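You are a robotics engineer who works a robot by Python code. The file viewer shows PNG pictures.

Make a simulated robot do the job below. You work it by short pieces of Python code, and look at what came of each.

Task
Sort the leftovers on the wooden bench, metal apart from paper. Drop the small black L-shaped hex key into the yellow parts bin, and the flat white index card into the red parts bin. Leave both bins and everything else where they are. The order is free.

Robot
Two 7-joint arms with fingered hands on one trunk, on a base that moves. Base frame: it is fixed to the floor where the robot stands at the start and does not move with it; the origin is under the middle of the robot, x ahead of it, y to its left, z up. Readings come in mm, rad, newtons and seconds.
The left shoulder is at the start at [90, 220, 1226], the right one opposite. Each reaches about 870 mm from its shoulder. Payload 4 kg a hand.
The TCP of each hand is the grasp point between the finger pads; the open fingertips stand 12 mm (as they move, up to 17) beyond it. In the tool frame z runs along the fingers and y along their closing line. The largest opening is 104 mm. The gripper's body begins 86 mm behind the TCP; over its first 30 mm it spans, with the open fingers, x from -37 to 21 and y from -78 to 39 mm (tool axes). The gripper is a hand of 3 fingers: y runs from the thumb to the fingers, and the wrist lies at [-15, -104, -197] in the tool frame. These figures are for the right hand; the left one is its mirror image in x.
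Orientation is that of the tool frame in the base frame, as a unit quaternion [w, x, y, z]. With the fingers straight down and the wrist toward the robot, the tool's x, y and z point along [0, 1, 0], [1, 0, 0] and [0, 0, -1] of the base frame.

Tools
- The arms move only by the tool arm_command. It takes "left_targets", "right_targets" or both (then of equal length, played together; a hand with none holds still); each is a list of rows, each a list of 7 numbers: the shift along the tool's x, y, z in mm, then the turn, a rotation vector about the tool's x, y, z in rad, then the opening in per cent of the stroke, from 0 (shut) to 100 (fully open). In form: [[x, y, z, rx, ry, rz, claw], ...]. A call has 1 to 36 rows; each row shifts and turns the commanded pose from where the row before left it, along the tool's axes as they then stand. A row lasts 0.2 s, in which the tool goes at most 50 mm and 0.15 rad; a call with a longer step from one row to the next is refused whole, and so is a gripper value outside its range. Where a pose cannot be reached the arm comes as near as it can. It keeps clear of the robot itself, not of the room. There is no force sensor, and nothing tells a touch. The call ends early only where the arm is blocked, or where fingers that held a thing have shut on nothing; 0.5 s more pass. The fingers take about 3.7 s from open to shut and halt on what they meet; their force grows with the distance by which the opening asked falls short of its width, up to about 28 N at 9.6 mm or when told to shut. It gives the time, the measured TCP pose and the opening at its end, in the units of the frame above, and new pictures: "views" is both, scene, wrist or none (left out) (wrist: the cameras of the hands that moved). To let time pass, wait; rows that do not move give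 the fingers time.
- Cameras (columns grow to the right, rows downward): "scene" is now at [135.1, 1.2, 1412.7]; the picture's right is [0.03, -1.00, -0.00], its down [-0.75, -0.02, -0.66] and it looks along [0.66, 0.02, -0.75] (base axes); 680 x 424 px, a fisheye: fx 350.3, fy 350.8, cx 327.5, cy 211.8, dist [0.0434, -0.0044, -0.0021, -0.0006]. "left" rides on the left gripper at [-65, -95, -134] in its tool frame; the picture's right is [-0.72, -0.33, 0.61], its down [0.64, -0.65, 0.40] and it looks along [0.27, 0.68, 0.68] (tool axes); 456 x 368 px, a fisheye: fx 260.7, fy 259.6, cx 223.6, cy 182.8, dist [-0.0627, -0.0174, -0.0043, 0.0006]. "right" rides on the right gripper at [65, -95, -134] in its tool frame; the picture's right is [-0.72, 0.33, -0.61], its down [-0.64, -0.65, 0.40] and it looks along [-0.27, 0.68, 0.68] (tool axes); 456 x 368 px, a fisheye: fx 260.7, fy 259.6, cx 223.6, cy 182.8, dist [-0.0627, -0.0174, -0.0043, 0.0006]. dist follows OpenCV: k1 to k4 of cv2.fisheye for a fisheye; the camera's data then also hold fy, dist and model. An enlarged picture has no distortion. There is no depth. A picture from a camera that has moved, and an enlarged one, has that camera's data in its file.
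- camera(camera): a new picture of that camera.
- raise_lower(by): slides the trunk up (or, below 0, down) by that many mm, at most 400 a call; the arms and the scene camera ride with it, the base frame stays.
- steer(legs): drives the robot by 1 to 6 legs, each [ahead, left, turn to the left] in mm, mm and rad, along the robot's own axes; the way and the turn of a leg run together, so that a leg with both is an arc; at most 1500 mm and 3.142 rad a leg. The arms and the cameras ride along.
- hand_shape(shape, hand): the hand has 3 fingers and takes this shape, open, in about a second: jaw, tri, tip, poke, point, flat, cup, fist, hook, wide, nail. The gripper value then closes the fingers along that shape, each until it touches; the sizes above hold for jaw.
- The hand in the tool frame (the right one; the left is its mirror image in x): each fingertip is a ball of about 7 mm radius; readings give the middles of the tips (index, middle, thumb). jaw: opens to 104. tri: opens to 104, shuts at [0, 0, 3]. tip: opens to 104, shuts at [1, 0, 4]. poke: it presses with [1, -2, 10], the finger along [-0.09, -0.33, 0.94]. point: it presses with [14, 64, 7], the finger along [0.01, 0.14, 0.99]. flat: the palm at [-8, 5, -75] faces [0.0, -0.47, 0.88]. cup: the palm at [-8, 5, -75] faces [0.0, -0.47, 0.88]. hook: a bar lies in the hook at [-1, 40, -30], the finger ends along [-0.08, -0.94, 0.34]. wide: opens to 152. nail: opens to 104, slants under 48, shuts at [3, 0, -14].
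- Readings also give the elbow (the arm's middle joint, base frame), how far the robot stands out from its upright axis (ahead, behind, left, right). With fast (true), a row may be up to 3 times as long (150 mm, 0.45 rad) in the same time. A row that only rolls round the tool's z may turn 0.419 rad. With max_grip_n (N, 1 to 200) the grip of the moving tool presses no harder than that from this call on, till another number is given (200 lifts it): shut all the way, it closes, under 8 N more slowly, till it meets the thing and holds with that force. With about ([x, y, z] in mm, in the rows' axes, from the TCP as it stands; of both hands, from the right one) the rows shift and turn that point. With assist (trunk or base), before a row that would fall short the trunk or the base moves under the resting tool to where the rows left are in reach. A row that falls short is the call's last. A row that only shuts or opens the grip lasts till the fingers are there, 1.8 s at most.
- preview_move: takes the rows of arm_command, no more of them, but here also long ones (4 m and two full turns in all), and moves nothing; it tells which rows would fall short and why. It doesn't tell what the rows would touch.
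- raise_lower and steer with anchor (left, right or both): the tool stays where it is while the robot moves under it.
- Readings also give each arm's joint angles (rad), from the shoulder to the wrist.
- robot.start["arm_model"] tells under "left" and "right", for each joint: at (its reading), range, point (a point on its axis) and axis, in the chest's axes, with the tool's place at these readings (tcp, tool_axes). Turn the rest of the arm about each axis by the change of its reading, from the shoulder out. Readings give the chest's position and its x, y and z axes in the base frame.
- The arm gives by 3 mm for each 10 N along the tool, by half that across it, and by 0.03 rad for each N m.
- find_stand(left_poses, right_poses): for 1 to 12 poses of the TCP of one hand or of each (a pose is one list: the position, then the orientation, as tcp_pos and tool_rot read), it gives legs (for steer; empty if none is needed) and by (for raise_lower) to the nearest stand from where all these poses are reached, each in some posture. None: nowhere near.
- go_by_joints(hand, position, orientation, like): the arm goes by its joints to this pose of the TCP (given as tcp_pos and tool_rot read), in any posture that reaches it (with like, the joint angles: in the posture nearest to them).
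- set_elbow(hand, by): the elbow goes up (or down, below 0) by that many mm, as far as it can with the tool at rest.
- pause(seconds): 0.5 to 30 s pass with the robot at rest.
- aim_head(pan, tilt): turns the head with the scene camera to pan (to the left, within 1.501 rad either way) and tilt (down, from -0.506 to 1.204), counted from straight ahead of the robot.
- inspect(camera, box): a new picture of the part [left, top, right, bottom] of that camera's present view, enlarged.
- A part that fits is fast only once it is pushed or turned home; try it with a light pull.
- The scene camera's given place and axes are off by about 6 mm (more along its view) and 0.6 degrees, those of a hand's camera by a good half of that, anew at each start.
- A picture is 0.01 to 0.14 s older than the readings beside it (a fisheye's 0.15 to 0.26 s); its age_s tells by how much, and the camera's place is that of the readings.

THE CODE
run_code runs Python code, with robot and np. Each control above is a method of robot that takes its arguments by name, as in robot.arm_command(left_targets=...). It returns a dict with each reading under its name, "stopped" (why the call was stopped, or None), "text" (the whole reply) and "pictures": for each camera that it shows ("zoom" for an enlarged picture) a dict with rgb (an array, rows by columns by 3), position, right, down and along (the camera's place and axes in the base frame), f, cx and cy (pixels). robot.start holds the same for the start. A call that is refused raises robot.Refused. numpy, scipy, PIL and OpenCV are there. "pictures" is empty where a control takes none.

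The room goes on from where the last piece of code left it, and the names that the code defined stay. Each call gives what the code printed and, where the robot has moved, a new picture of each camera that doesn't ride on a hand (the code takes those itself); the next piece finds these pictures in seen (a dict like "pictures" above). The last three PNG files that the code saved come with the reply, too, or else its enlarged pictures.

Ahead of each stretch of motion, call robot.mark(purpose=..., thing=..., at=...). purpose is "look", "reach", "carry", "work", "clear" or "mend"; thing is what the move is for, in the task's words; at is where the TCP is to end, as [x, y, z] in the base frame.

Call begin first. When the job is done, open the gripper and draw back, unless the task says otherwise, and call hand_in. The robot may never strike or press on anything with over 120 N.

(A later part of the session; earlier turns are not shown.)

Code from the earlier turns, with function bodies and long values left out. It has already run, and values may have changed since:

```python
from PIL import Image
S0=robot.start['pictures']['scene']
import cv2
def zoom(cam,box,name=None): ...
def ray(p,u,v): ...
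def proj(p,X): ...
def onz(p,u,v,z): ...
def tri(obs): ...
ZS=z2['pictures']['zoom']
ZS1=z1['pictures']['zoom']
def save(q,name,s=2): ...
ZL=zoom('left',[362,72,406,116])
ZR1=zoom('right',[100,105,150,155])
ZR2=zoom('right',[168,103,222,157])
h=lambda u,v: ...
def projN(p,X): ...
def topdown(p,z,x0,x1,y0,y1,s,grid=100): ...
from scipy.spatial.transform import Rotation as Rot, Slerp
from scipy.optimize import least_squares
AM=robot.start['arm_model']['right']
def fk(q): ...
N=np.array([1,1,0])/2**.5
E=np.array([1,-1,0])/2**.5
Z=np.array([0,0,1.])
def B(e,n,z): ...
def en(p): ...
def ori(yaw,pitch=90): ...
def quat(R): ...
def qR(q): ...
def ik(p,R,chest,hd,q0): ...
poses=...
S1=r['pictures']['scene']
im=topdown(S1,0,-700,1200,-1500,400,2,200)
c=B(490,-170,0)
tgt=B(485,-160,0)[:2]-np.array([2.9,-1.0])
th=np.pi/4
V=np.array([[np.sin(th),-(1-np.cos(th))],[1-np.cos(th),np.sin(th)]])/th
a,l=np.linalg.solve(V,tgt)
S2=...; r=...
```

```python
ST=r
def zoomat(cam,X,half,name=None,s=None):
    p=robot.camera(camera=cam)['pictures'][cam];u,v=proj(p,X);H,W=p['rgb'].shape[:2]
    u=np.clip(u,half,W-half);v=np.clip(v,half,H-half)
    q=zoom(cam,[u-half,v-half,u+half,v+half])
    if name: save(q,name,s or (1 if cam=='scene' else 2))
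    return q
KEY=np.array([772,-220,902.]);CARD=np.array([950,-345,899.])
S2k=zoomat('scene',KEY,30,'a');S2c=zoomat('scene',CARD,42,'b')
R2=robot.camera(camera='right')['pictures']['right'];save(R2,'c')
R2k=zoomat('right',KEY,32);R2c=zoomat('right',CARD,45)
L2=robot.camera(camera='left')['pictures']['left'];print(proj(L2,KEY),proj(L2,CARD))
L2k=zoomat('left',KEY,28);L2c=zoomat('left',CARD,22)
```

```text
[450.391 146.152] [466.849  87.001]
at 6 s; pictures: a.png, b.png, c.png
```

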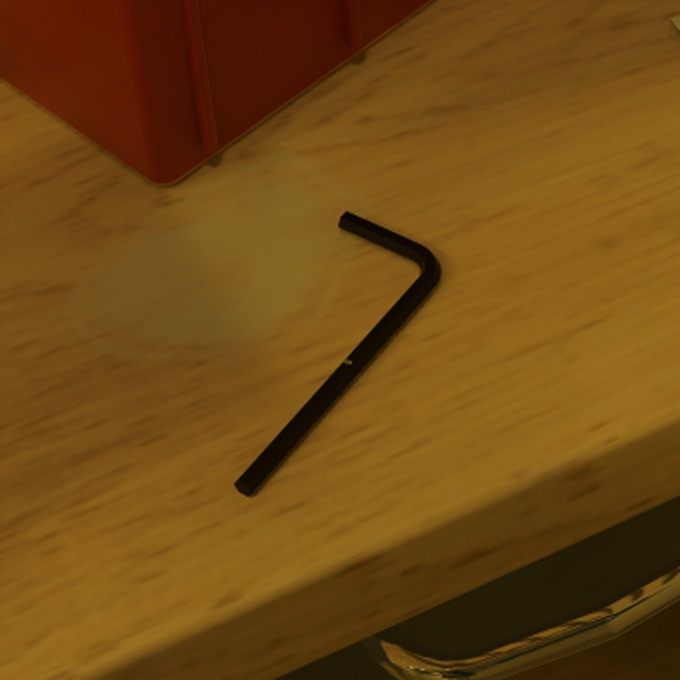

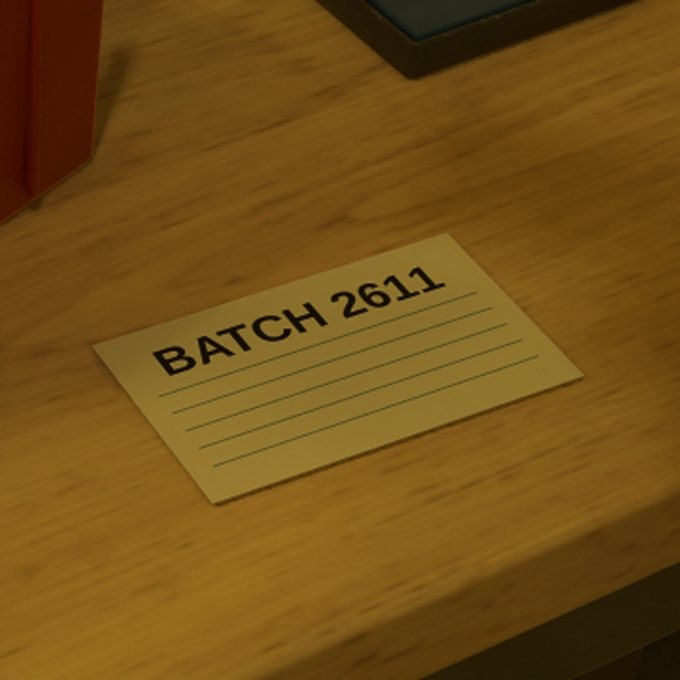

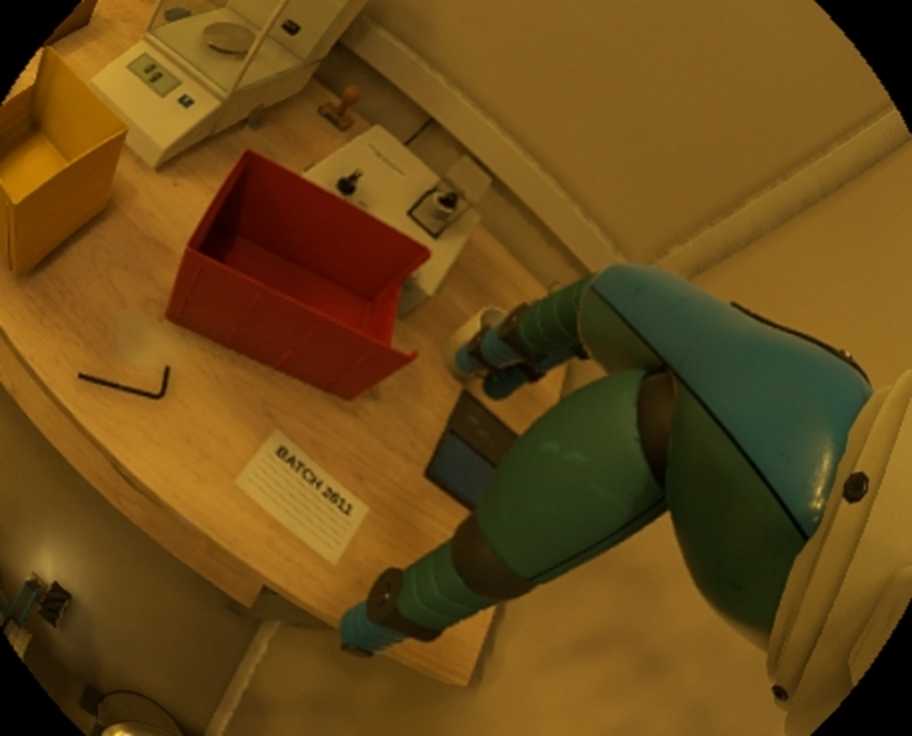

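```python
save(R2k,'a');save(R2c,'b');save(L2k,'c')
```

```text
at 6 s; pictures: a.png, b.png, c.png
```

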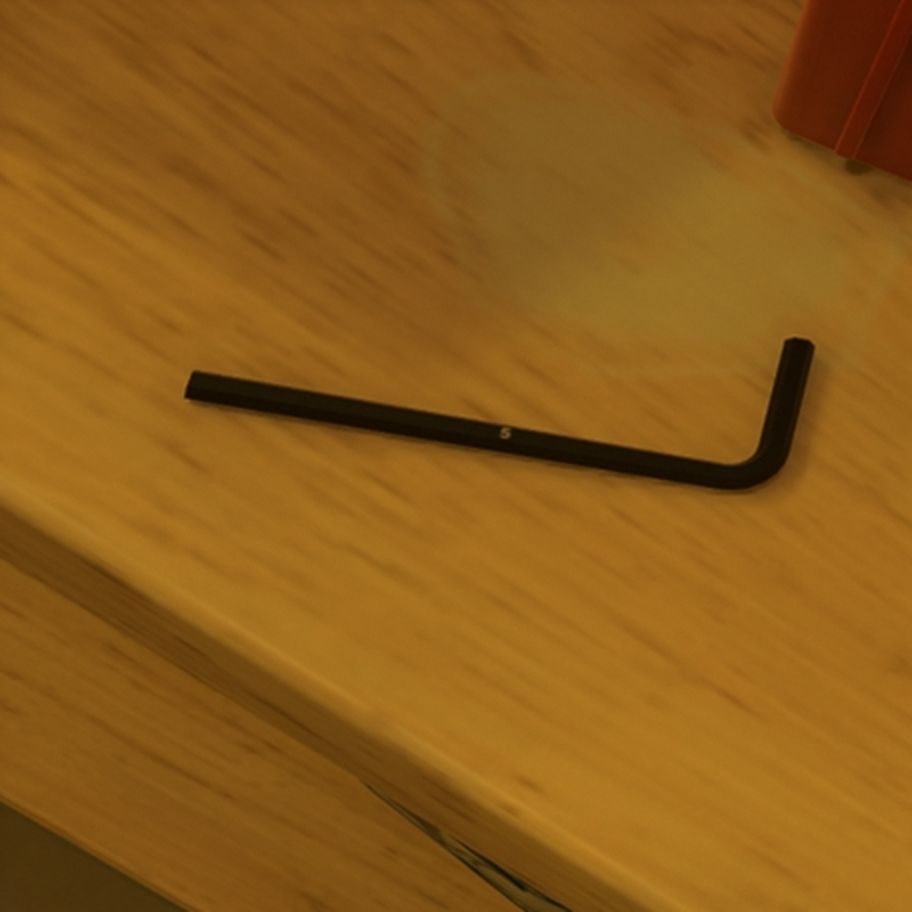

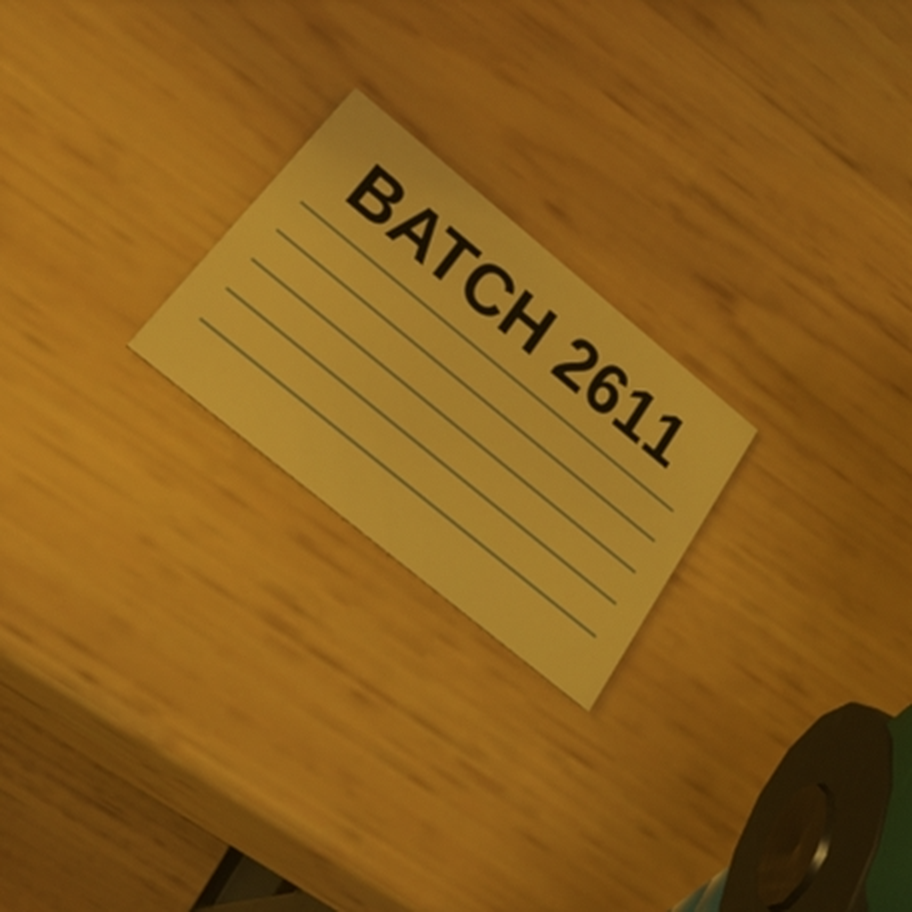

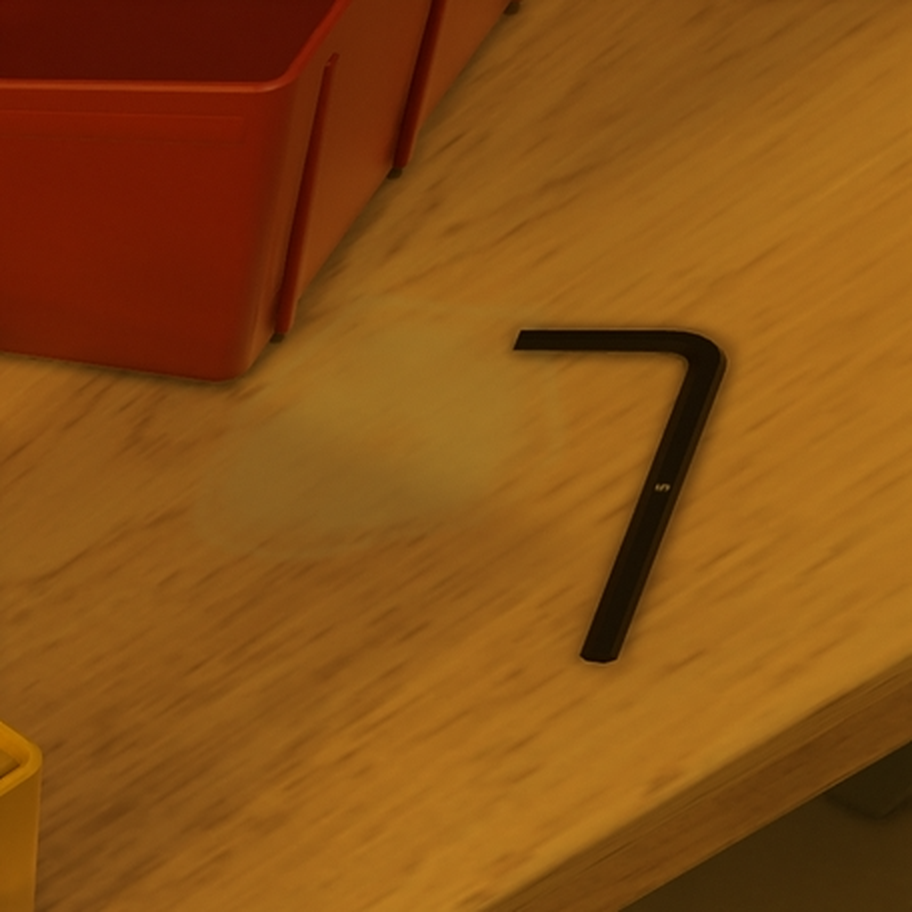

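```python
OBS=[]
def add(cam,st,p,pts,half=False):
    for k,uv in pts.items(): OBS.append((cam,st,p,k,np.array(h(*uv) if half else uv,float)))
add('s',0,ZS1,dict(k5=(351,379),kl=(333,483),ks=(259,282),TL=(404,97),BL=(586,191)))
add('s',0,ZS,dict(TR=(299,361),BR=(399,409)))
add('l',0,ZL,dict(k5=(448,456),kl=(602,599),ks=(155,452),TL=(49,90)),1)
add('r',0,ZR1,dict(k5=(511,541),kl=(250,648),ks=(596,312)),1)
add('r',0,ZR2,dict(TL=(169,250),BL=(230,578),TR=(681,386),BR=(752,682)),1)
add('s',1,S2k,dict(k5=(348,362),kl=(243,489),ks=(342,219)))
add('s',1,S2c,dict(TL=(93,346),BL=(215,503),TR=(447,233),BR=(583,376)))
add('r',1,R2k,dict(k5=(505,433),kl=(190,385),ks=(799,343)),1)
add('r',1,R2c,dict(TL=(356,88),BL=(128,345),TR=(757,431),BR=(590,711)),1)
add('l',1,L2k,dict(k5=(662,487),kl=(599,657),ks=(517,340)),1)
def corr(p,c):
    q=dict(p);A=np.stack([p['right'],p['down'],p['along']],1);A2=A@Rot.from_rotvec(c[3:]).as_matrix()
    q['position']=p['position']+A@c[:3];q['right'],q['down'],q['along']=A2.T;return q
def bundle(odo=3.,show=True):
    global CC,PT
    names=sorted({o[3] for o in OBS})
    X0=np.concatenate([tri([(o[2],*o[4]) for o in OBS if o[3]==k])[0] for k in names])
    def un(x): return dict(zip('slr',x[:18].reshape(3,6))),x[18:21],dict(zip(names,x[21:].reshape(-1,3)))
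    def f(x):
        C,od,P=un(x);res=[]
        for cam,st,p,k,uv in OBS:
            X=P[k]
            if st==0: X=Rot.from_euler('z',od[2]).apply(X)+[od[0],od[1],0]
            o,d=ray(corr(p,C[cam]),*uv);dist=np.linalg.norm(X-o)
            res+=list(np.cross(X-o,d)/(0.3+dist*0.001))
        for k in 'slr':
            s=1 if k=='s' else .55
            res+=list(C[k][:3]/(4*s))+list(C[k][3:]/(0.007*s))
        res+=[od[0]/odo,od[1]/odo,od[2]/(odo*0.001)]
        return np.array(res)
    s=least_squares(f,np.r_[np.zeros(21),X0],x_scale='jac');CC,od,PT=un(s.x)
    sd=np.sqrt(np.diag(np.linalg.inv(s.jac.T@s.jac)))
    if show:
        print('cost',s.cost,'odo',od,CC)
        for i,k in enumerate(names): print(k,PT[k],en(PT[k]),sd[21+3*i:24+3*i])
        print('card',[np.linalg.norm(PT[a]-PT[b]).round(1) for a,b in (('TL','TR'),('BL','BR'),('TL','BL'),('TR','BR'))])
bundle();bundle(0.5)
```

```text
cost 7.614981676218777 odo [ 0.457 -1.339 -0.   ] {'s': array([-2.872, -2.096,  6.247,  0.003, -0.005,  0.005]), 'l': array([ 1.618, -0.279, -1.849, -0.   ,  0.005, -0.   ]), 'r': array([ 0.357, -1.515,  0.306,  0.001,  0.   , -0.002])}
BL [ 869.243 -315.808  904.722] [837.958 391.338 904.722] [2.707 1.702 3.438]
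BR [ 951.681 -411.095  905.377] [963.628 382.253 905.377] [3.355 1.945 3.721]
TL [ 926.813 -266.006  903.884] [843.45  467.261 903.884] [3.022 1.761 3.464]
TR [1007.767 -361.805  906.138] [968.434 456.765 906.138] [3.808 1.918 3.942]
k5 [ 766.639 -217.92   906.451] [696.189 388.003 906.451] [2.151 1.646 3.174]
kl [ 721.096 -205.32   903.506] [655.075 364.708 903.506] [1.972 1.632 3.163]
ks [ 818.441 -198.282  904.075] [718.932 438.518 904.075] [2.408 1.709 3.264]
card [np.float64(125.4), np.float64(126.0), np.float64(76.1), np.float64(74.7)]
cost 7.949659287036578 odo [-0.011 -0.118 -0.   ] {'s': array([-2.953, -2.005,  6.305,  0.003, -0.005,  0.004]), 'l': array([ 1.727,  0.087, -2.233, -0.001,  0.005,  0.   ]), 'r': array([-0.257, -1.573, -0.207,  0.002, -0.001, -0.002])}
BL [ 867.577 -315.712  905.939] [836.712 390.227 905.939] [1.71  1.329 2.941]
BR [ 949.829 -410.664  906.547] [962.014 381.247 906.547] [2.367 1.596 3.319]
TL [ 924.87  -266.036  905.156] [842.097 465.866 905.156] [1.734 1.279 2.897]
TR [1005.666 -361.479  907.344] [966.718 455.509 907.344] [2.649 1.513 3.507]
k5 [ 765.204 -218.163  907.725] [695.346 386.816 907.725] [1.214 1.128 2.561]
kl [ 719.789 -205.62   904.802] [654.363 363.572 904.802] [1.13  1.104 2.529]
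ks [ 816.824 -198.557  905.363] [717.983 437.181 905.363] [1.327 1.116 2.653]
card [np.float64(125.1), np.float64(125.6), np.float64(75.8), np.float64(74.4)]
at 6 s; pictures: none, as the robot has not moved
```

```python
from scipy.interpolate import PchipInterpolator
bundle(show=False)
CMD=[np.array(ST['right_tcp_pos']),qR(ST['right_tool_rot']),100.]
def rows_from(ps):
    p0,R0,_=CMD;rows=[]
    for p,R,c in ps:
        rows.append([*map(float,R0.T@(p-p0)),*map(float,Rot.from_matrix(R0.T@R).as_rotvec()),float(np.clip(c,0,100))]);p0,R0=p,R
    return rows
def plan(wps,v=35,w=0.11,nmin=1,ease=True):
    W=[tuple(CMD)]+[(np.array(p,float),R,c) for p,R,c in wps]
    d=[max(np.linalg.norm(b[0]-a[0])/v,Rot.from_matrix(a[1].T@b[1]).magnitude()/w,abs(b[2]-a[2])/6.5,1e-3) for a,b in zip(W,W[1:])]
    T=np.r_[0,np.cumsum(d)];n=max(nmin,int(np.ceil(T[-1]+(1.5 if ease else 0))))
    sp=np.ones(n)
    if ease and n>=4: sp[[0,-1]]=.45;sp[[1,-2]]=.8
    t=np.minimum(np.cumsum(sp)/sp.sum()*T[-1],T[-1])
    P=PchipInterpolator(T,np.array([en(x[0]) for x in W]))(t);Rs=Slerp(T,Rot.from_matrix([x[1] for x in W]))(t).as_matrix()
    return [(B(*p),R,c) for p,R,c in zip(P,Rs,np.interp(t,T,[x[2] for x in W]))]
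def rep(r):
    p=np.array(r['right_tcp_pos'])
    print('t',r['time'],'stop',r['stopped'],'tcp',p,'en',en(p).round(1),'err',(p-CMD[0]).round(1),'rot err',Rot.from_matrix(CMD[1].T@qR(r['right_tool_rot'])).as_rotvec(),'w',r['right_width'],'tips',r['right_fingertips'],'q',r['right_joint angles'],'elbow',en(np.array(r['right_elbow'])).round(),'out',r['stands out'],'chest',r['chest position'])
def run(ps,**kw):
    global ST
    rows=rows_from(ps);r=robot.arm_command(right_targets=rows,**kw);ST=r
    CMD[:]=list(ps[-1]);rep(r)
    if r['stopped']: print(r['text'])
    return r
def prev(ps): print(len(ps),robot.preview_move(right_targets=rows_from(ps))['text'])
dk=PT['k5']-PT['kl'];yawk=np.degrees(np.arctan2(dk[1],dk[0]))+90;print(yawk)
RK=ori(yawk)
P1=np.r_[PT['k5'][:2],985]-RK@np.array([3,0,0])
ps=plan([(B(745,360,1085),ori(65),45),(P1,RK,20)],v=30)
prev(ps)
robot.mark(purpose='reach',thing='hex key',at=[float(P1[0]),float(P1[1]),900.])
r=robot.hand_shape(shape='nail',hand='right');rep(r)
r=run(ps,views='wrist');R3=r['pictures']['right'];save(R3,'a')
R3k=zoomat('right',PT['k5'],70,'b');S3k=zoomat('scene',PT['k5']+[0,0,40],45,'c')
```

```text
74.53562563105326
14 every row is in reach
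right fingertips at the last pose, as now bent (base frame): [[778.0, -162.0, 983.0], [794.0, -165.0, 982.0], [752.0, -276.0, 984.0]]
t 7.3 stop None tcp [ 834.8 -379.2 1230.9] en [ 858.4  322.2 1230.9] err [-0.1  0.   0. ] rot err [-0.003 -0.001 -0.   ] w 103.7 tips [[1.1, 58.0, 3.2], [-9.1, -3.0, -42.4], [0.1, -59.1, 2.1]] q [0.644, 1.763, -0.082, 1.979, 1.649, -1.421, 0.576] elbow [1019.  -38. 1294.] out [605.0, 347.0, 491.0, 604.0] chest [231.5, -461.4, 1207.9]
t 11.3 stop None tcp [ 770.1 -217.5  985.6] en [698.3 390.7 985.6] err [0.6 1.2 0.6] rot err [ 0.001 -0.004  0.001] w 20.4 tips [[1.6, 17.8, -14.3], [-9.3, -4.0, -47.0], [1.7, -17.8, -15.0]] q [0.67, 1.159, -0.579, 2.025, 1.136, -1.15, 0.365] elbow [ 981.   74. 1130.] out [610.0, 347.0, 491.0, 569.0] chest [231.7, -459.5, 1209.1]
at 11 s; pictures: scene, a.png, b.png, c.png
```

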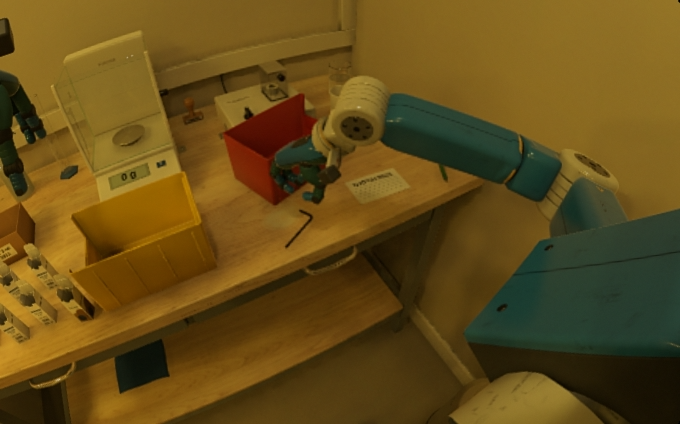

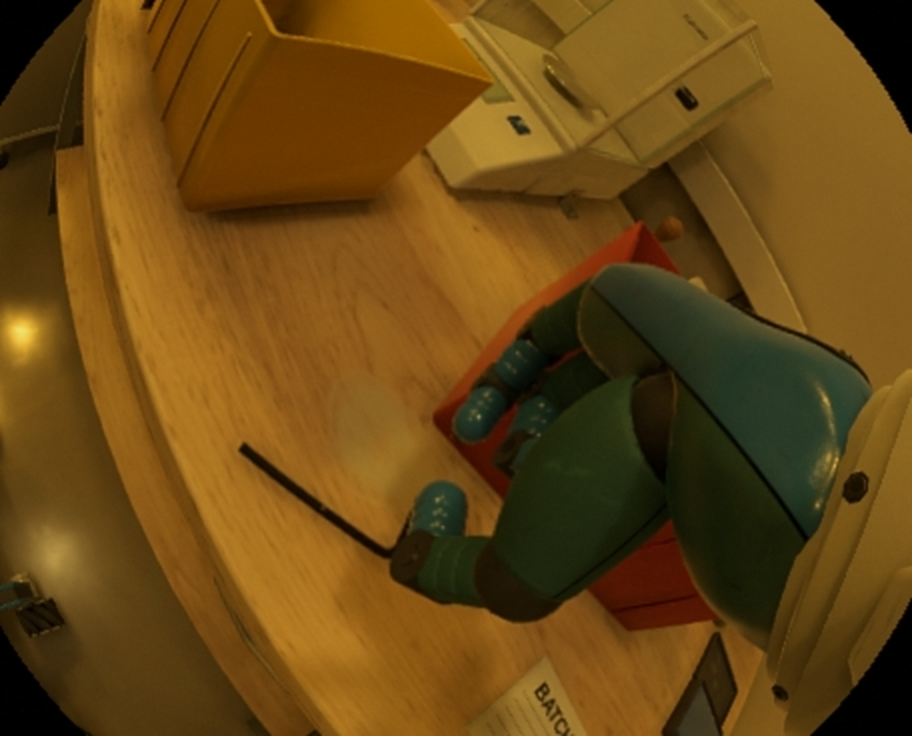

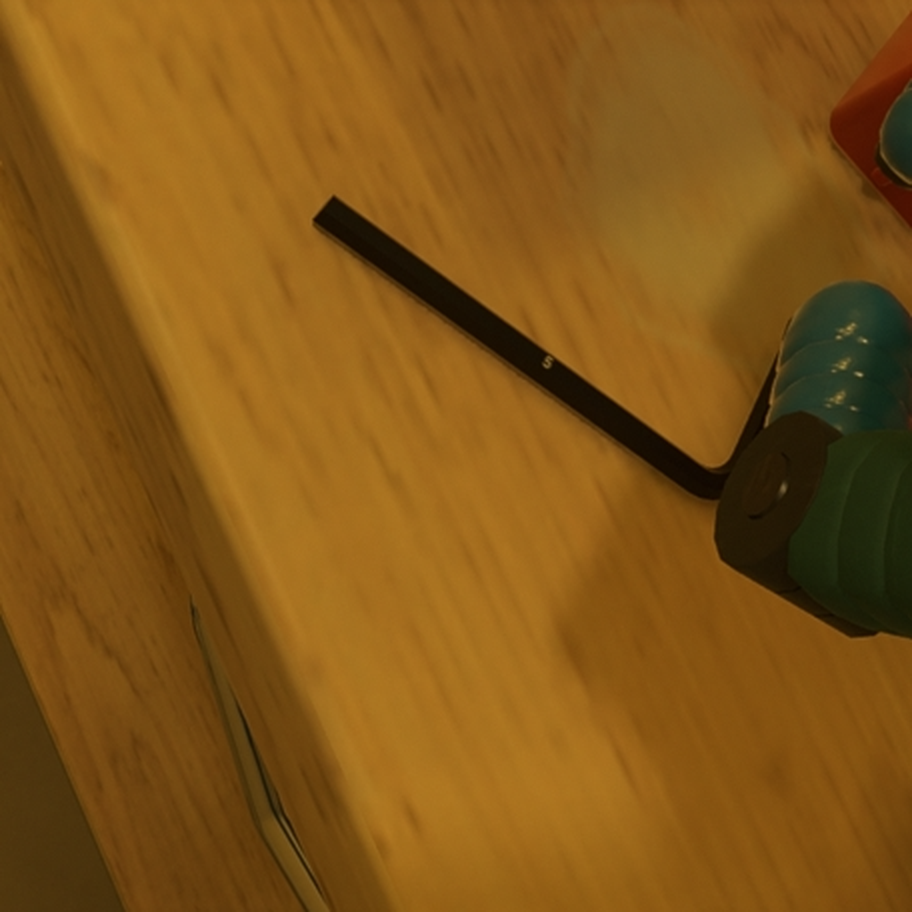

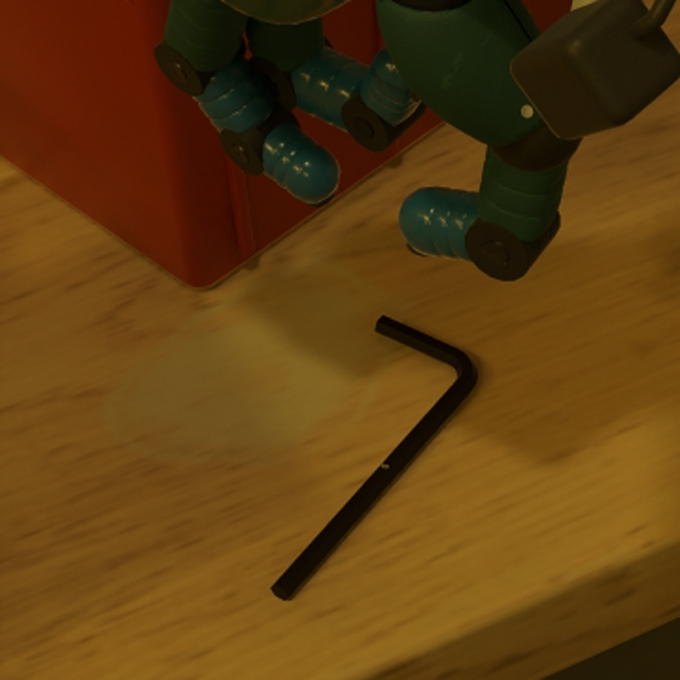

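```python
add('r',1,R3k,dict(k5=(547,362),kl=(323,208)),1)
add('s',1,S3k,dict(k5=(385,466),kl=(281,593),ks=(379,324)))
add('r',1,R3,dict(TL=(547,657)),1)
bundle(1.5)
def tips(r): 
    R=qR(r['right_tool_rot']);return np.array(r['right_tcp_pos'])+np.array(r['right_fingertips'])@R.T
T3=tips(ST)
def overlay(p,cam,pts,name,s=2,rad=7.3):
    im=cv2.resize(p['rgb'],None,fx=s,fy=s,interpolation=cv2.INTER_CUBIC);im=np.clip(im*np.array([1.4,1.6,2.2]),0,255).astype('u1');q=corr(p,CC[cam])
    for X in pts:
        uv=(proj(q,X)+.5)*s-.5;print(name,uv);cv2.circle(im,tuple(int(round(a)) for a in uv),2,(255,0,0),-1)
        d=X-q['position'];d/=np.linalg.norm(d);a=np.cross(d,[0.3,0.2,1]);a/=np.linalg.norm(a);b=np.cross(d,a)
        for t in np.linspace(0,2*np.pi,40):
            uv=(proj(q,X+rad*(a*np.cos(t)+b*np.sin(t)))+.5)*s-.5;cv2.circle(im,tuple(int(round(a)) for a in uv),1,(255,255,255),-1)
    Image.fromarray(im).save(name+'.png')
mid=(T3[0]+T3[2])/2
R3t=zoomat('right',mid,40);S3t=zoomat('scene',mid,22)
overlay(R3t,'r',T3[[0,2]],'a');overlay(S3t,'s',T3[[0,2]],'b',1)
```

```text
cost 11.094044681421408 odo [ 0.143 -0.037  0.   ] {'s': array([-4.355, -2.226,  5.393,  0.003, -0.005,  0.005]), 'l': array([ 1.586,  0.397, -2.178, -0.   ,  0.005,  0.001]), 'r': array([-0.751, -0.779, -0.985,  0.003, -0.001,  0.   ])}
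BL [ 866.196 -315.389  906.994] [835.507 389.48  906.994] [1.728 1.324 2.401]
BR [ 947.961 -410.241  907.823] [960.394 380.226 907.823] [2.039 1.441 2.572]
TL [ 923.554 -265.968  905.94 ] [841.119 464.984 905.94 ] [1.915 1.367 2.254]
TR [1003.679 -361.203  908.723] [965.118 454.299 908.723] [2.323 1.519 2.695]
k5 [ 763.966 -217.698  908.735] [694.141 386.269 908.735] [1.363 1.224 2.164]
kl [ 718.798 -205.113  905.721] [653.304 363.23  905.721] [1.246 1.203 2.151]
ks [ 815.689 -198.242  906.252] [716.958 436.601 906.252] [1.576 1.3   2.235]
card [np.float64(124.5), np.float64(125.2), np.float64(75.7), np.float64(74.2)]
a [563.891 248.331]
a [381.105 713.609]
b [314.591 335.611]
b [435.324 385.879]
at 11 s; pictures: a.png, b.png
```

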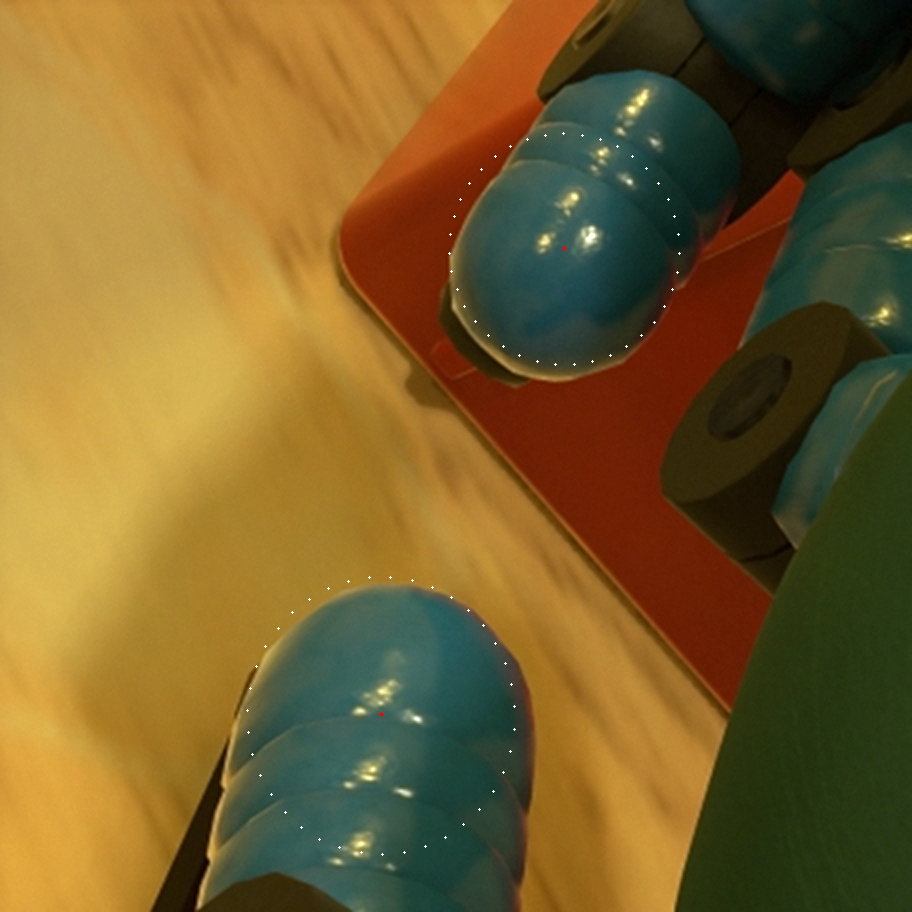

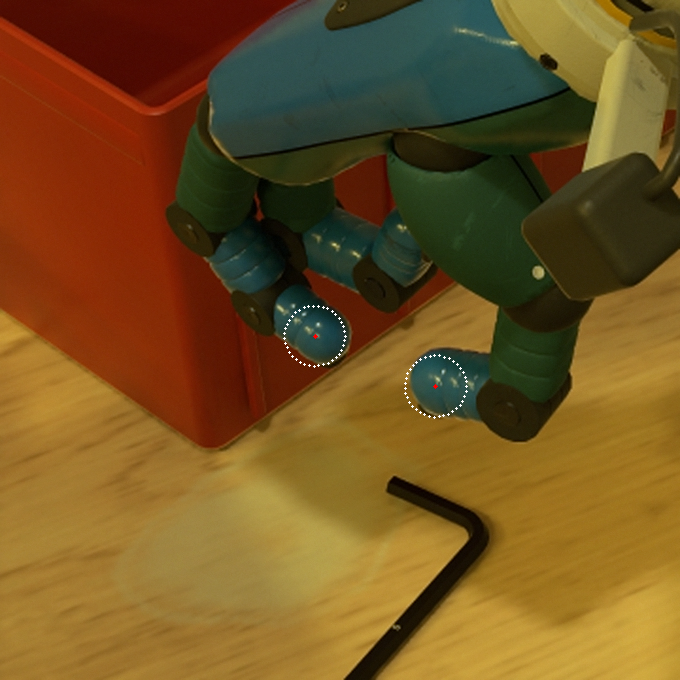

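```python
KN=[('r',R3t,T3[0],np.array(h(564,267))),('r',R3t,T3[2],np.array(h(390,724))),('s',S3t,T3[0],np.array([320,334.])),('s',S3t,T3[2],np.array([441,383.]))]
def bundle(odo=1.5,show=True):
    global CC,PT
    names=sorted({o[3] for o in OBS})
    X0=np.concatenate([tri([(o[2],*o[4]) for o in OBS if o[3]==k])[0] for k in names])
    def un(x): return dict(zip('slr',x[:18].reshape(3,6))),x[18:21],dict(zip(names,x[21:].reshape(-1,3)))
    def f(x):
        C,od,P=un(x);res=[]
        for cam,st,p,k,uv in OBS:
            X=P[k]
            if st==0: X=Rot.from_euler('z',od[2]).apply(X)+[od[0],od[1],0]
            o,d=ray(corr(p,C[cam]),*uv);dist=np.linalg.norm(X-o)
            res+=list(np.cross(X-o,d)/(0.3+dist*0.002))
        for cam,p,X,uv in KN:
            o,d=ray(corr(p,C[cam]),*uv);res+=list(np.cross(X-o,d)/(0.6 if cam=='r' else 1.))
        for k in 'slr':
            s=1 if k=='s' else .55
            res+=list(C[k][:3]/(4*s))+list(C[k][3:]/(0.007*s))
        res+=[od[0]/odo,od[1]/odo,od[2]/(odo*0.001)]
        return np.array(res)
    s=least_squares(f,np.r_[np.zeros(21),X0],x_scale='jac');CC,od,PT=un(s.x)
    sd=np.sqrt(np.diag(np.linalg.inv(s.jac.T@s.jac)))
    if show:
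        print('cost',s.cost,'odo',od,CC)
        for i,k in enumerate(names): print(k,PT[k],en(PT[k]),sd[21+3*i:24+3*i])
        print('card',[np.linalg.norm(PT[a]-PT[b]).round(1) for a,b in (('TL','TR'),('BL','BR'),('TL','BL'),('TR','BR'))])
bundle()
dk=PT['k5']-PT['kl'];dk[2]=0;dk/=np.linalg.norm(dk)
G=PT['k5']+5*dk
P2=np.r_[G[:2],912]-RK@np.array([2,0,0])-[.3,.6,0]
r=run(plan([(P2,RK,16)],v=20),views='wrist')
R4k=zoomat('right',PT['k5'],95,'a');S4k=zoomat('scene',PT['k5'],28,'b')
print(tips(ST))
```

```text
cost 7.363131789809686 odo [ 0.945 -0.149  0.   ] {'s': array([-4.25 , -2.014,  3.477,  0.002, -0.006,  0.005]), 'l': array([ 1.425,  0.653, -1.524, -0.   ,  0.004,  0.001]), 'r': array([-0.91 , -1.699, -0.867,  0.003, -0.002, -0.   ])}
BL [ 866.072 -314.557  906.48 ] [834.831 389.98  906.48 ] [2.137 1.085 2.779]
BR [ 947.98  -409.518  907.299] [959.896 380.75  907.299] [2.806 1.236 3.227]
TL [ 923.601 -265.135  905.367] [840.563 465.606 905.367] [2.256 1.007 2.322]
TR [1003.775 -360.375  908.165] [964.6   454.952 908.165] [3.27  1.266 3.394]
k5 [ 763.74  -216.679  908.047] [693.26  386.83  908.047] [1.254 0.896 2.007]
kl [ 718.471 -204.074  905.076] [652.337 363.734 905.076] [1.068 0.908 1.915]
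ks [ 815.505 -197.174  905.611] [716.073 437.226 905.611] [1.681 1.029 2.208]
card [np.float64(124.5), np.float64(125.4), np.float64(75.9), np.float64(74.4)]
t 13.0 stop None tcp [ 769.8 -217.5  913.4] en [698.1 390.5 913.4] err [-0.4  1.7  1.4] rot err [ 0.001 -0.004  0.001] w 16.0 tips [[2.7, 17.1, -12.9], [-9.3, -4.0, -47.0], [1.8, -16.6, -14.9]] q [0.569, 1.091, -0.651, 1.97, 0.998, -1.035, 0.346] elbow [ 972.   64. 1098.] out [609.0, 347.0, 491.0, 563.0] chest [231.6, -459.6, 1209.1]
[[ 771.725 -200.268  926.264]
 [ 777.518 -223.723  960.445]
 [ 763.57  -232.976  928.316]]
at 13 s; pictures: scene, a.png, b.png
```

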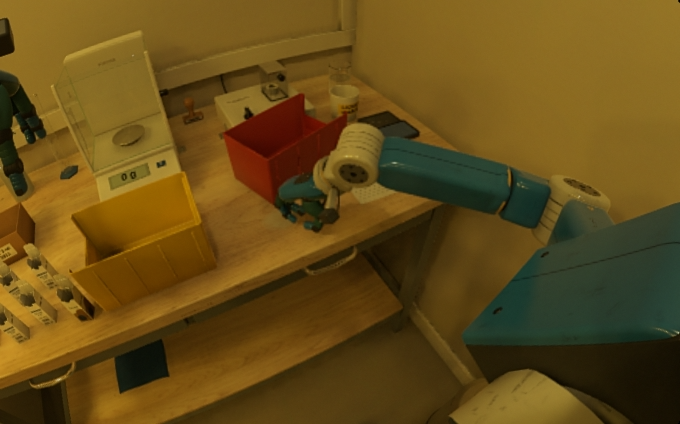

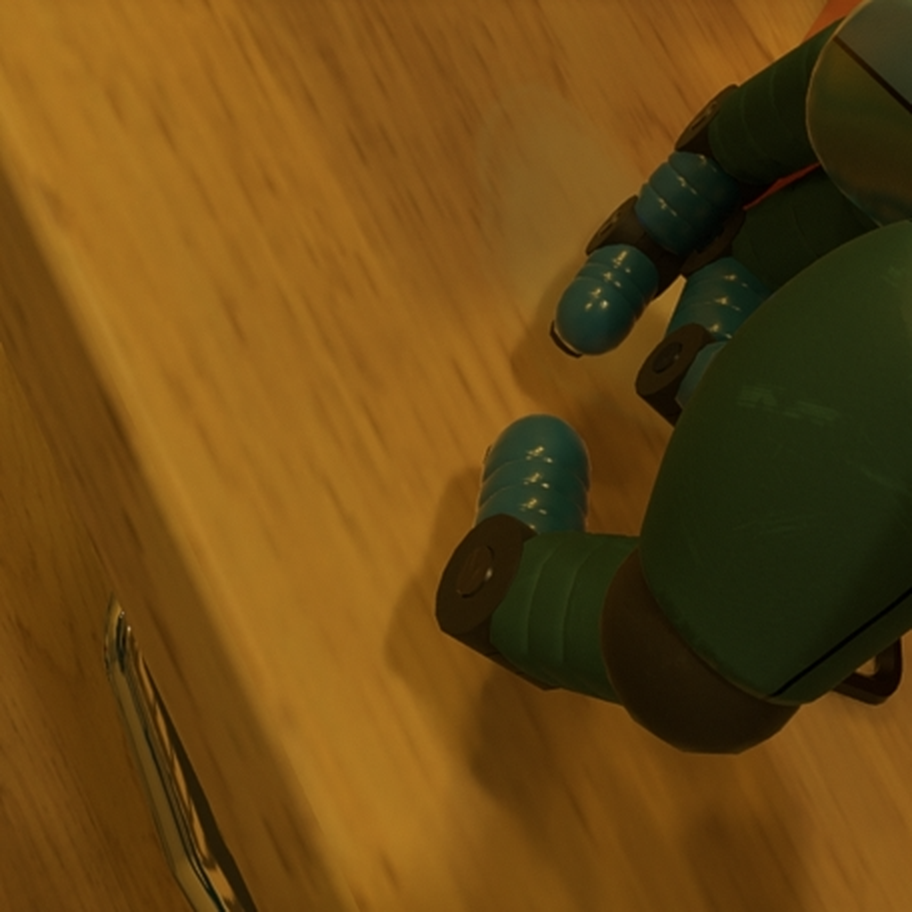

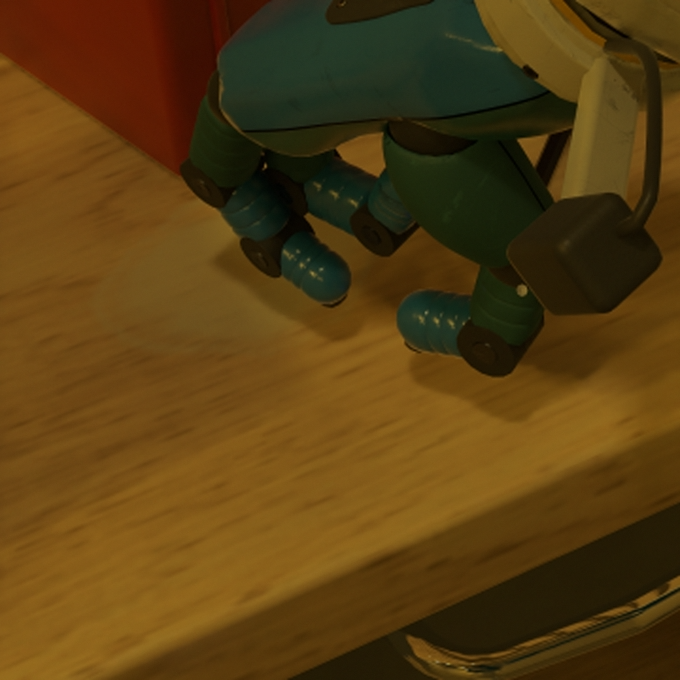

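```python
R4=robot.camera(camera='right')['pictures']['right'];save(R4,'a')
Xn=onz(corr(R4k,CC['r']),*h(885,692),906);print(Xn,en(Xn),onz(corr(S4k,CC['s']),552,155,906))
L4k=zoomat('left',Xn,32,'b');S4k2=zoomat('scene',Xn,55,'c')
```

```text
[ 872.061 -240.015  906.   ] [786.356 446.924 906.   ] [ 851.635 -240.152  906.   ]
at 13 s; pictures: a.png, b.png, c.png
```

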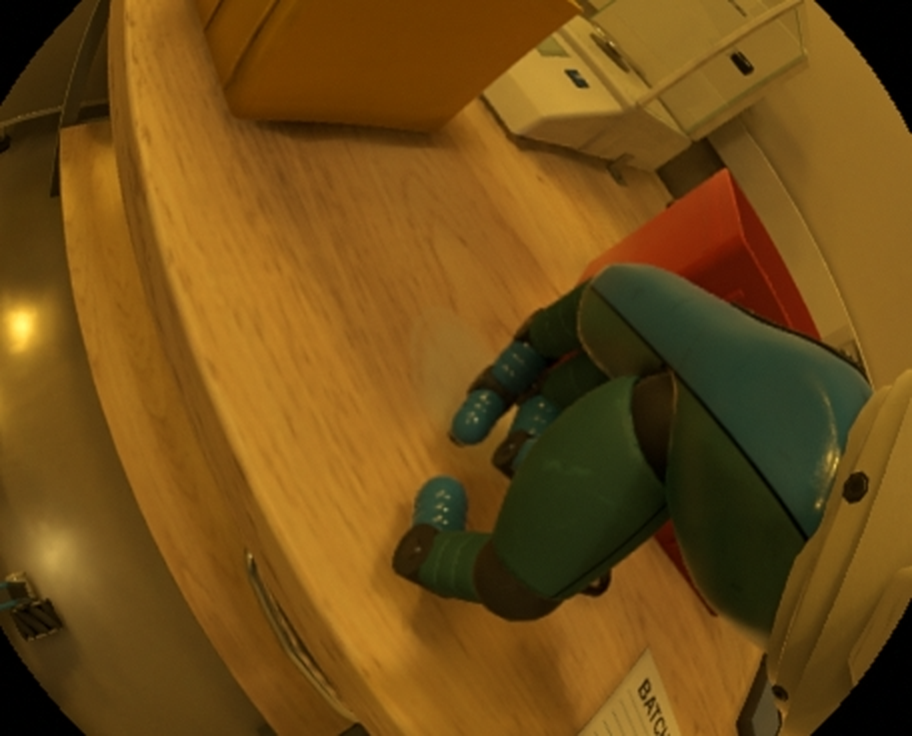

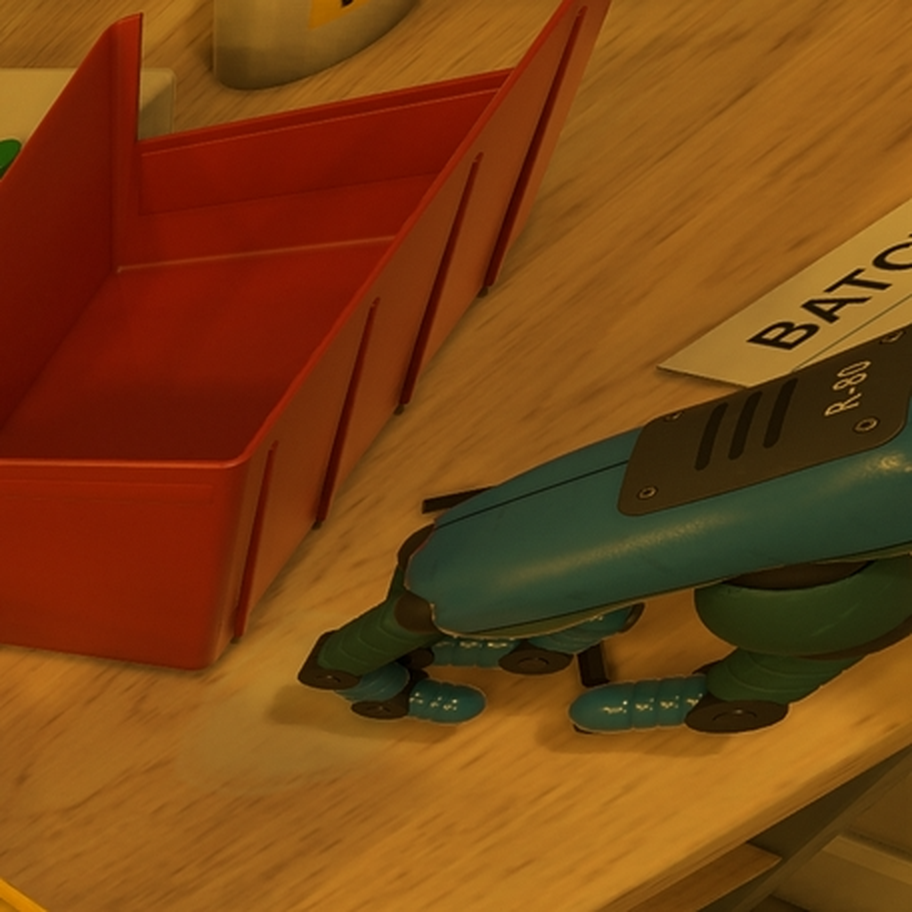

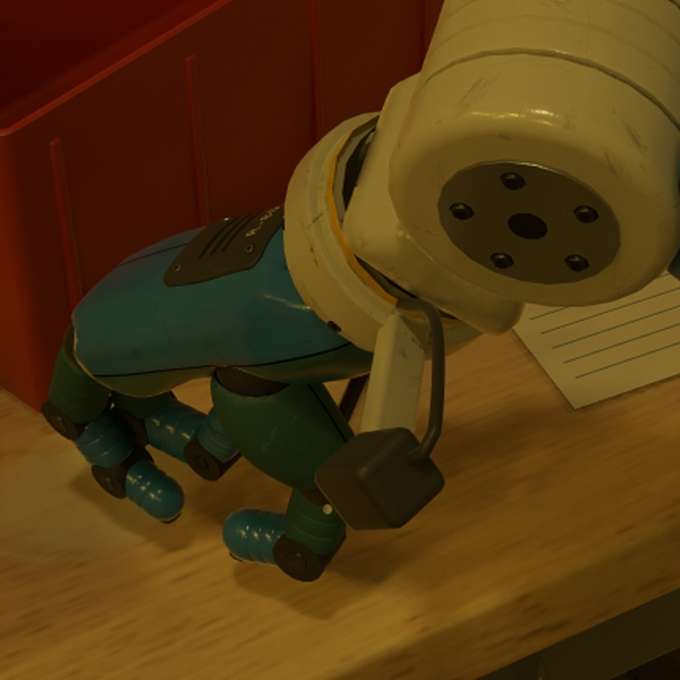

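```python
cL=corr(L4k,CC['l'])
for uv in ((595,682),(589,652),(424,507),(485,493)): print(uv,onz(cL,*h(*uv),905.5))
cS=corr(S4k2,CC['s'])
for uv in ((357,380),(345,414)): print(uv,onz(cS,*uv,905.5))
R4b=zoomat('right',Xn,20,'a')
cS2=corr(S2,CC['s']);cR2=corr(R2,CC['r'])
RB={}
RB['near_left']=tri([(cL,*h(240,464)),(corr(S3t,CC['s']),155,113),(cR2,*h(188,248))])
RB['far_left']=tri([(cS2,223,133),(cR2,*h(248,152)),(corr(S0,CC['s']),*h(692,160))])
RB['near_right']=tri([(cS2,346,114),(cR2,*h(416,357)),(corr(ZS,CC['s']),161,164)])
RB['far_right']=tri([(cL,*h(115,18)),(cR2,*h(430,251))])
for k,v in RB.items(): print(k,v,en(v[0]))
print('bottom near',onz(cL,*h(205,670),903),onz(cR2,*h(348,400),903),'floor far right',onz(cL,*h(118,270),906))
print('TL',onz(cL,*h(658,366),904.5))
```

```text
(595, 682) [ 787.281 -238.055  905.5  ]
(589, 652) [ 800.01  -237.989  905.5  ]
(424, 507) [ 878.689 -206.419  905.5  ]
(485, 493) [ 879.656 -221.476  905.5  ]
(357, 380) [ 860.079 -239.326  905.5  ]
(345, 414) [ 842.88  -240.144  905.5  ]
near_left (array([ 812.642, -143.953, 1025.126]), [1.3, 1.2, 0.6]) [ 676.415  472.835 1025.126]
far_left (array([ 878.317,  -11.819, 1025.817]), [1.9, 3.8, 2.9]) [ 629.421  612.707 1025.817]
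near_right (array([1016.059, -243.097, 1028.21 ]), [2.6, 1.2, 2.0]) [ 890.358  546.567 1028.21 ]
far_right (array([1081.495, -114.437, 1026.278]), [1.4, 1.4]) [ 845.651  683.813 1026.278]
bottom near [ 816.212 -143.65   903.   ] [1014.341 -238.153  903.   ] floor far right [1076.449 -116.89   906.   ]
TL [ 924.102 -264.58   904.5  ]
at 13 s; pictures: a.png
```

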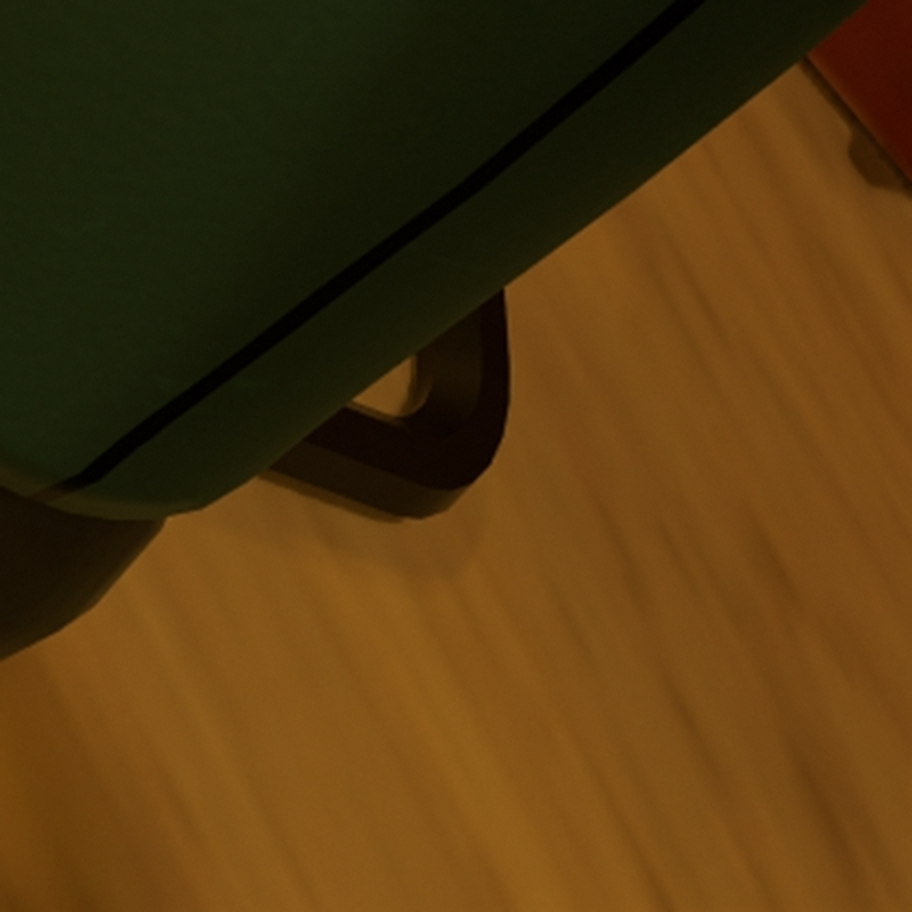

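```python
Rt=qR(ST['right_tool_rot']);pt=np.array(ST['right_tcp_pos']);cS4=corr(S4k,CC['s'])
for nm,a,b in (('index PIP hub',(326,679),(201,185)),('index DIP hub',(378,710),(261,258)),('thumb hub',(735,717),(487,352)),('palm front',(405,582),(217,68)),('tip',(461,702),(327,280))):
    X,e=tri([(cL,*h(*a)),(cS4,*b)]);print(nm,Rt.T@(X-pt),e)
for z in (960,980,1000): print('mid knuckle',Rt.T@(onz(cL,*h(398,552),z)-pt))
m=np.array([.438,.899,0]);RK2=ori(87)
G2=np.array([841,-239.3,0]);print('room',(RB['near_left'][0]-G2)@m,RK2.T@m)
```

```text
index PIP hub [ 11.909  45.922 -39.104] [0.1, 0.1]
index DIP hub [  9.285  31.198 -17.253] [0.1, 0.1]
thumb hub [  8.506 -39.545 -20.757] [0.2, 0.2]
palm front [  9.18   35.587 -84.854] [1.5, 1.5]
tip [  4.231  13.155 -15.204] [0.7, 0.7]
mid knuckle [-35.742  40.523 -46.508]
mid knuckle [-19.321  39.978 -66.577]
mid knuckle [ -2.9    39.433 -86.645]
room 73.29629038284249 [-0.39   0.921  0.   ]
at 13 s; pictures: none, as the robot has not moved
```

```python
RK2=ori(88.5)
P3=np.array([841.5,-239.3,910])-RK2@np.array([2.3,0,0])-[-.4,1.6,0]
robot.mark(purpose='mend',thing='hex key',at=[float(P3[0]),float(P3[1]),897.])
mid=(CMD[0]+P3)/2;mid[2]=918;mid[1]-=3
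r=run(plan([(mid,ori(81.5),16),(P3,RK2,16)],v=20),views='wrist')
Gk=np.array([841.5,-239.3,906])
R5k=zoomat('right',Gk,85,'a');S5k=zoomat('scene',Gk,28,'b');L5k=zoomat('left',Gk,20,'c')
print(tips(ST))
```

```text
t 14.8 stop None tcp [ 845.2 -243.8  911.3] en [770.  425.3 911.3] err [ 1.  -2.8  1.3] rot err [-0.    -0.004 -0.004] w 17.3 tips [[3.2, 16.1, -14.4], [-9.3, -4.0, -47.0], [1.8, -16.6, -14.9]] q [0.595, 1.136, -0.609, 1.672, 1.438, -0.969, -0.318] elbow [ 979.   65. 1115.] out [639.0, 347.0, 491.0, 568.0] chest [231.8, -459.7, 1209.1]
[[ 842.297 -227.633  925.688]
 [ 854.222 -248.002  958.337]
 [ 842.976 -260.356  926.192]]
at 15 s; pictures: scene, a.png, b.png, c.png
```

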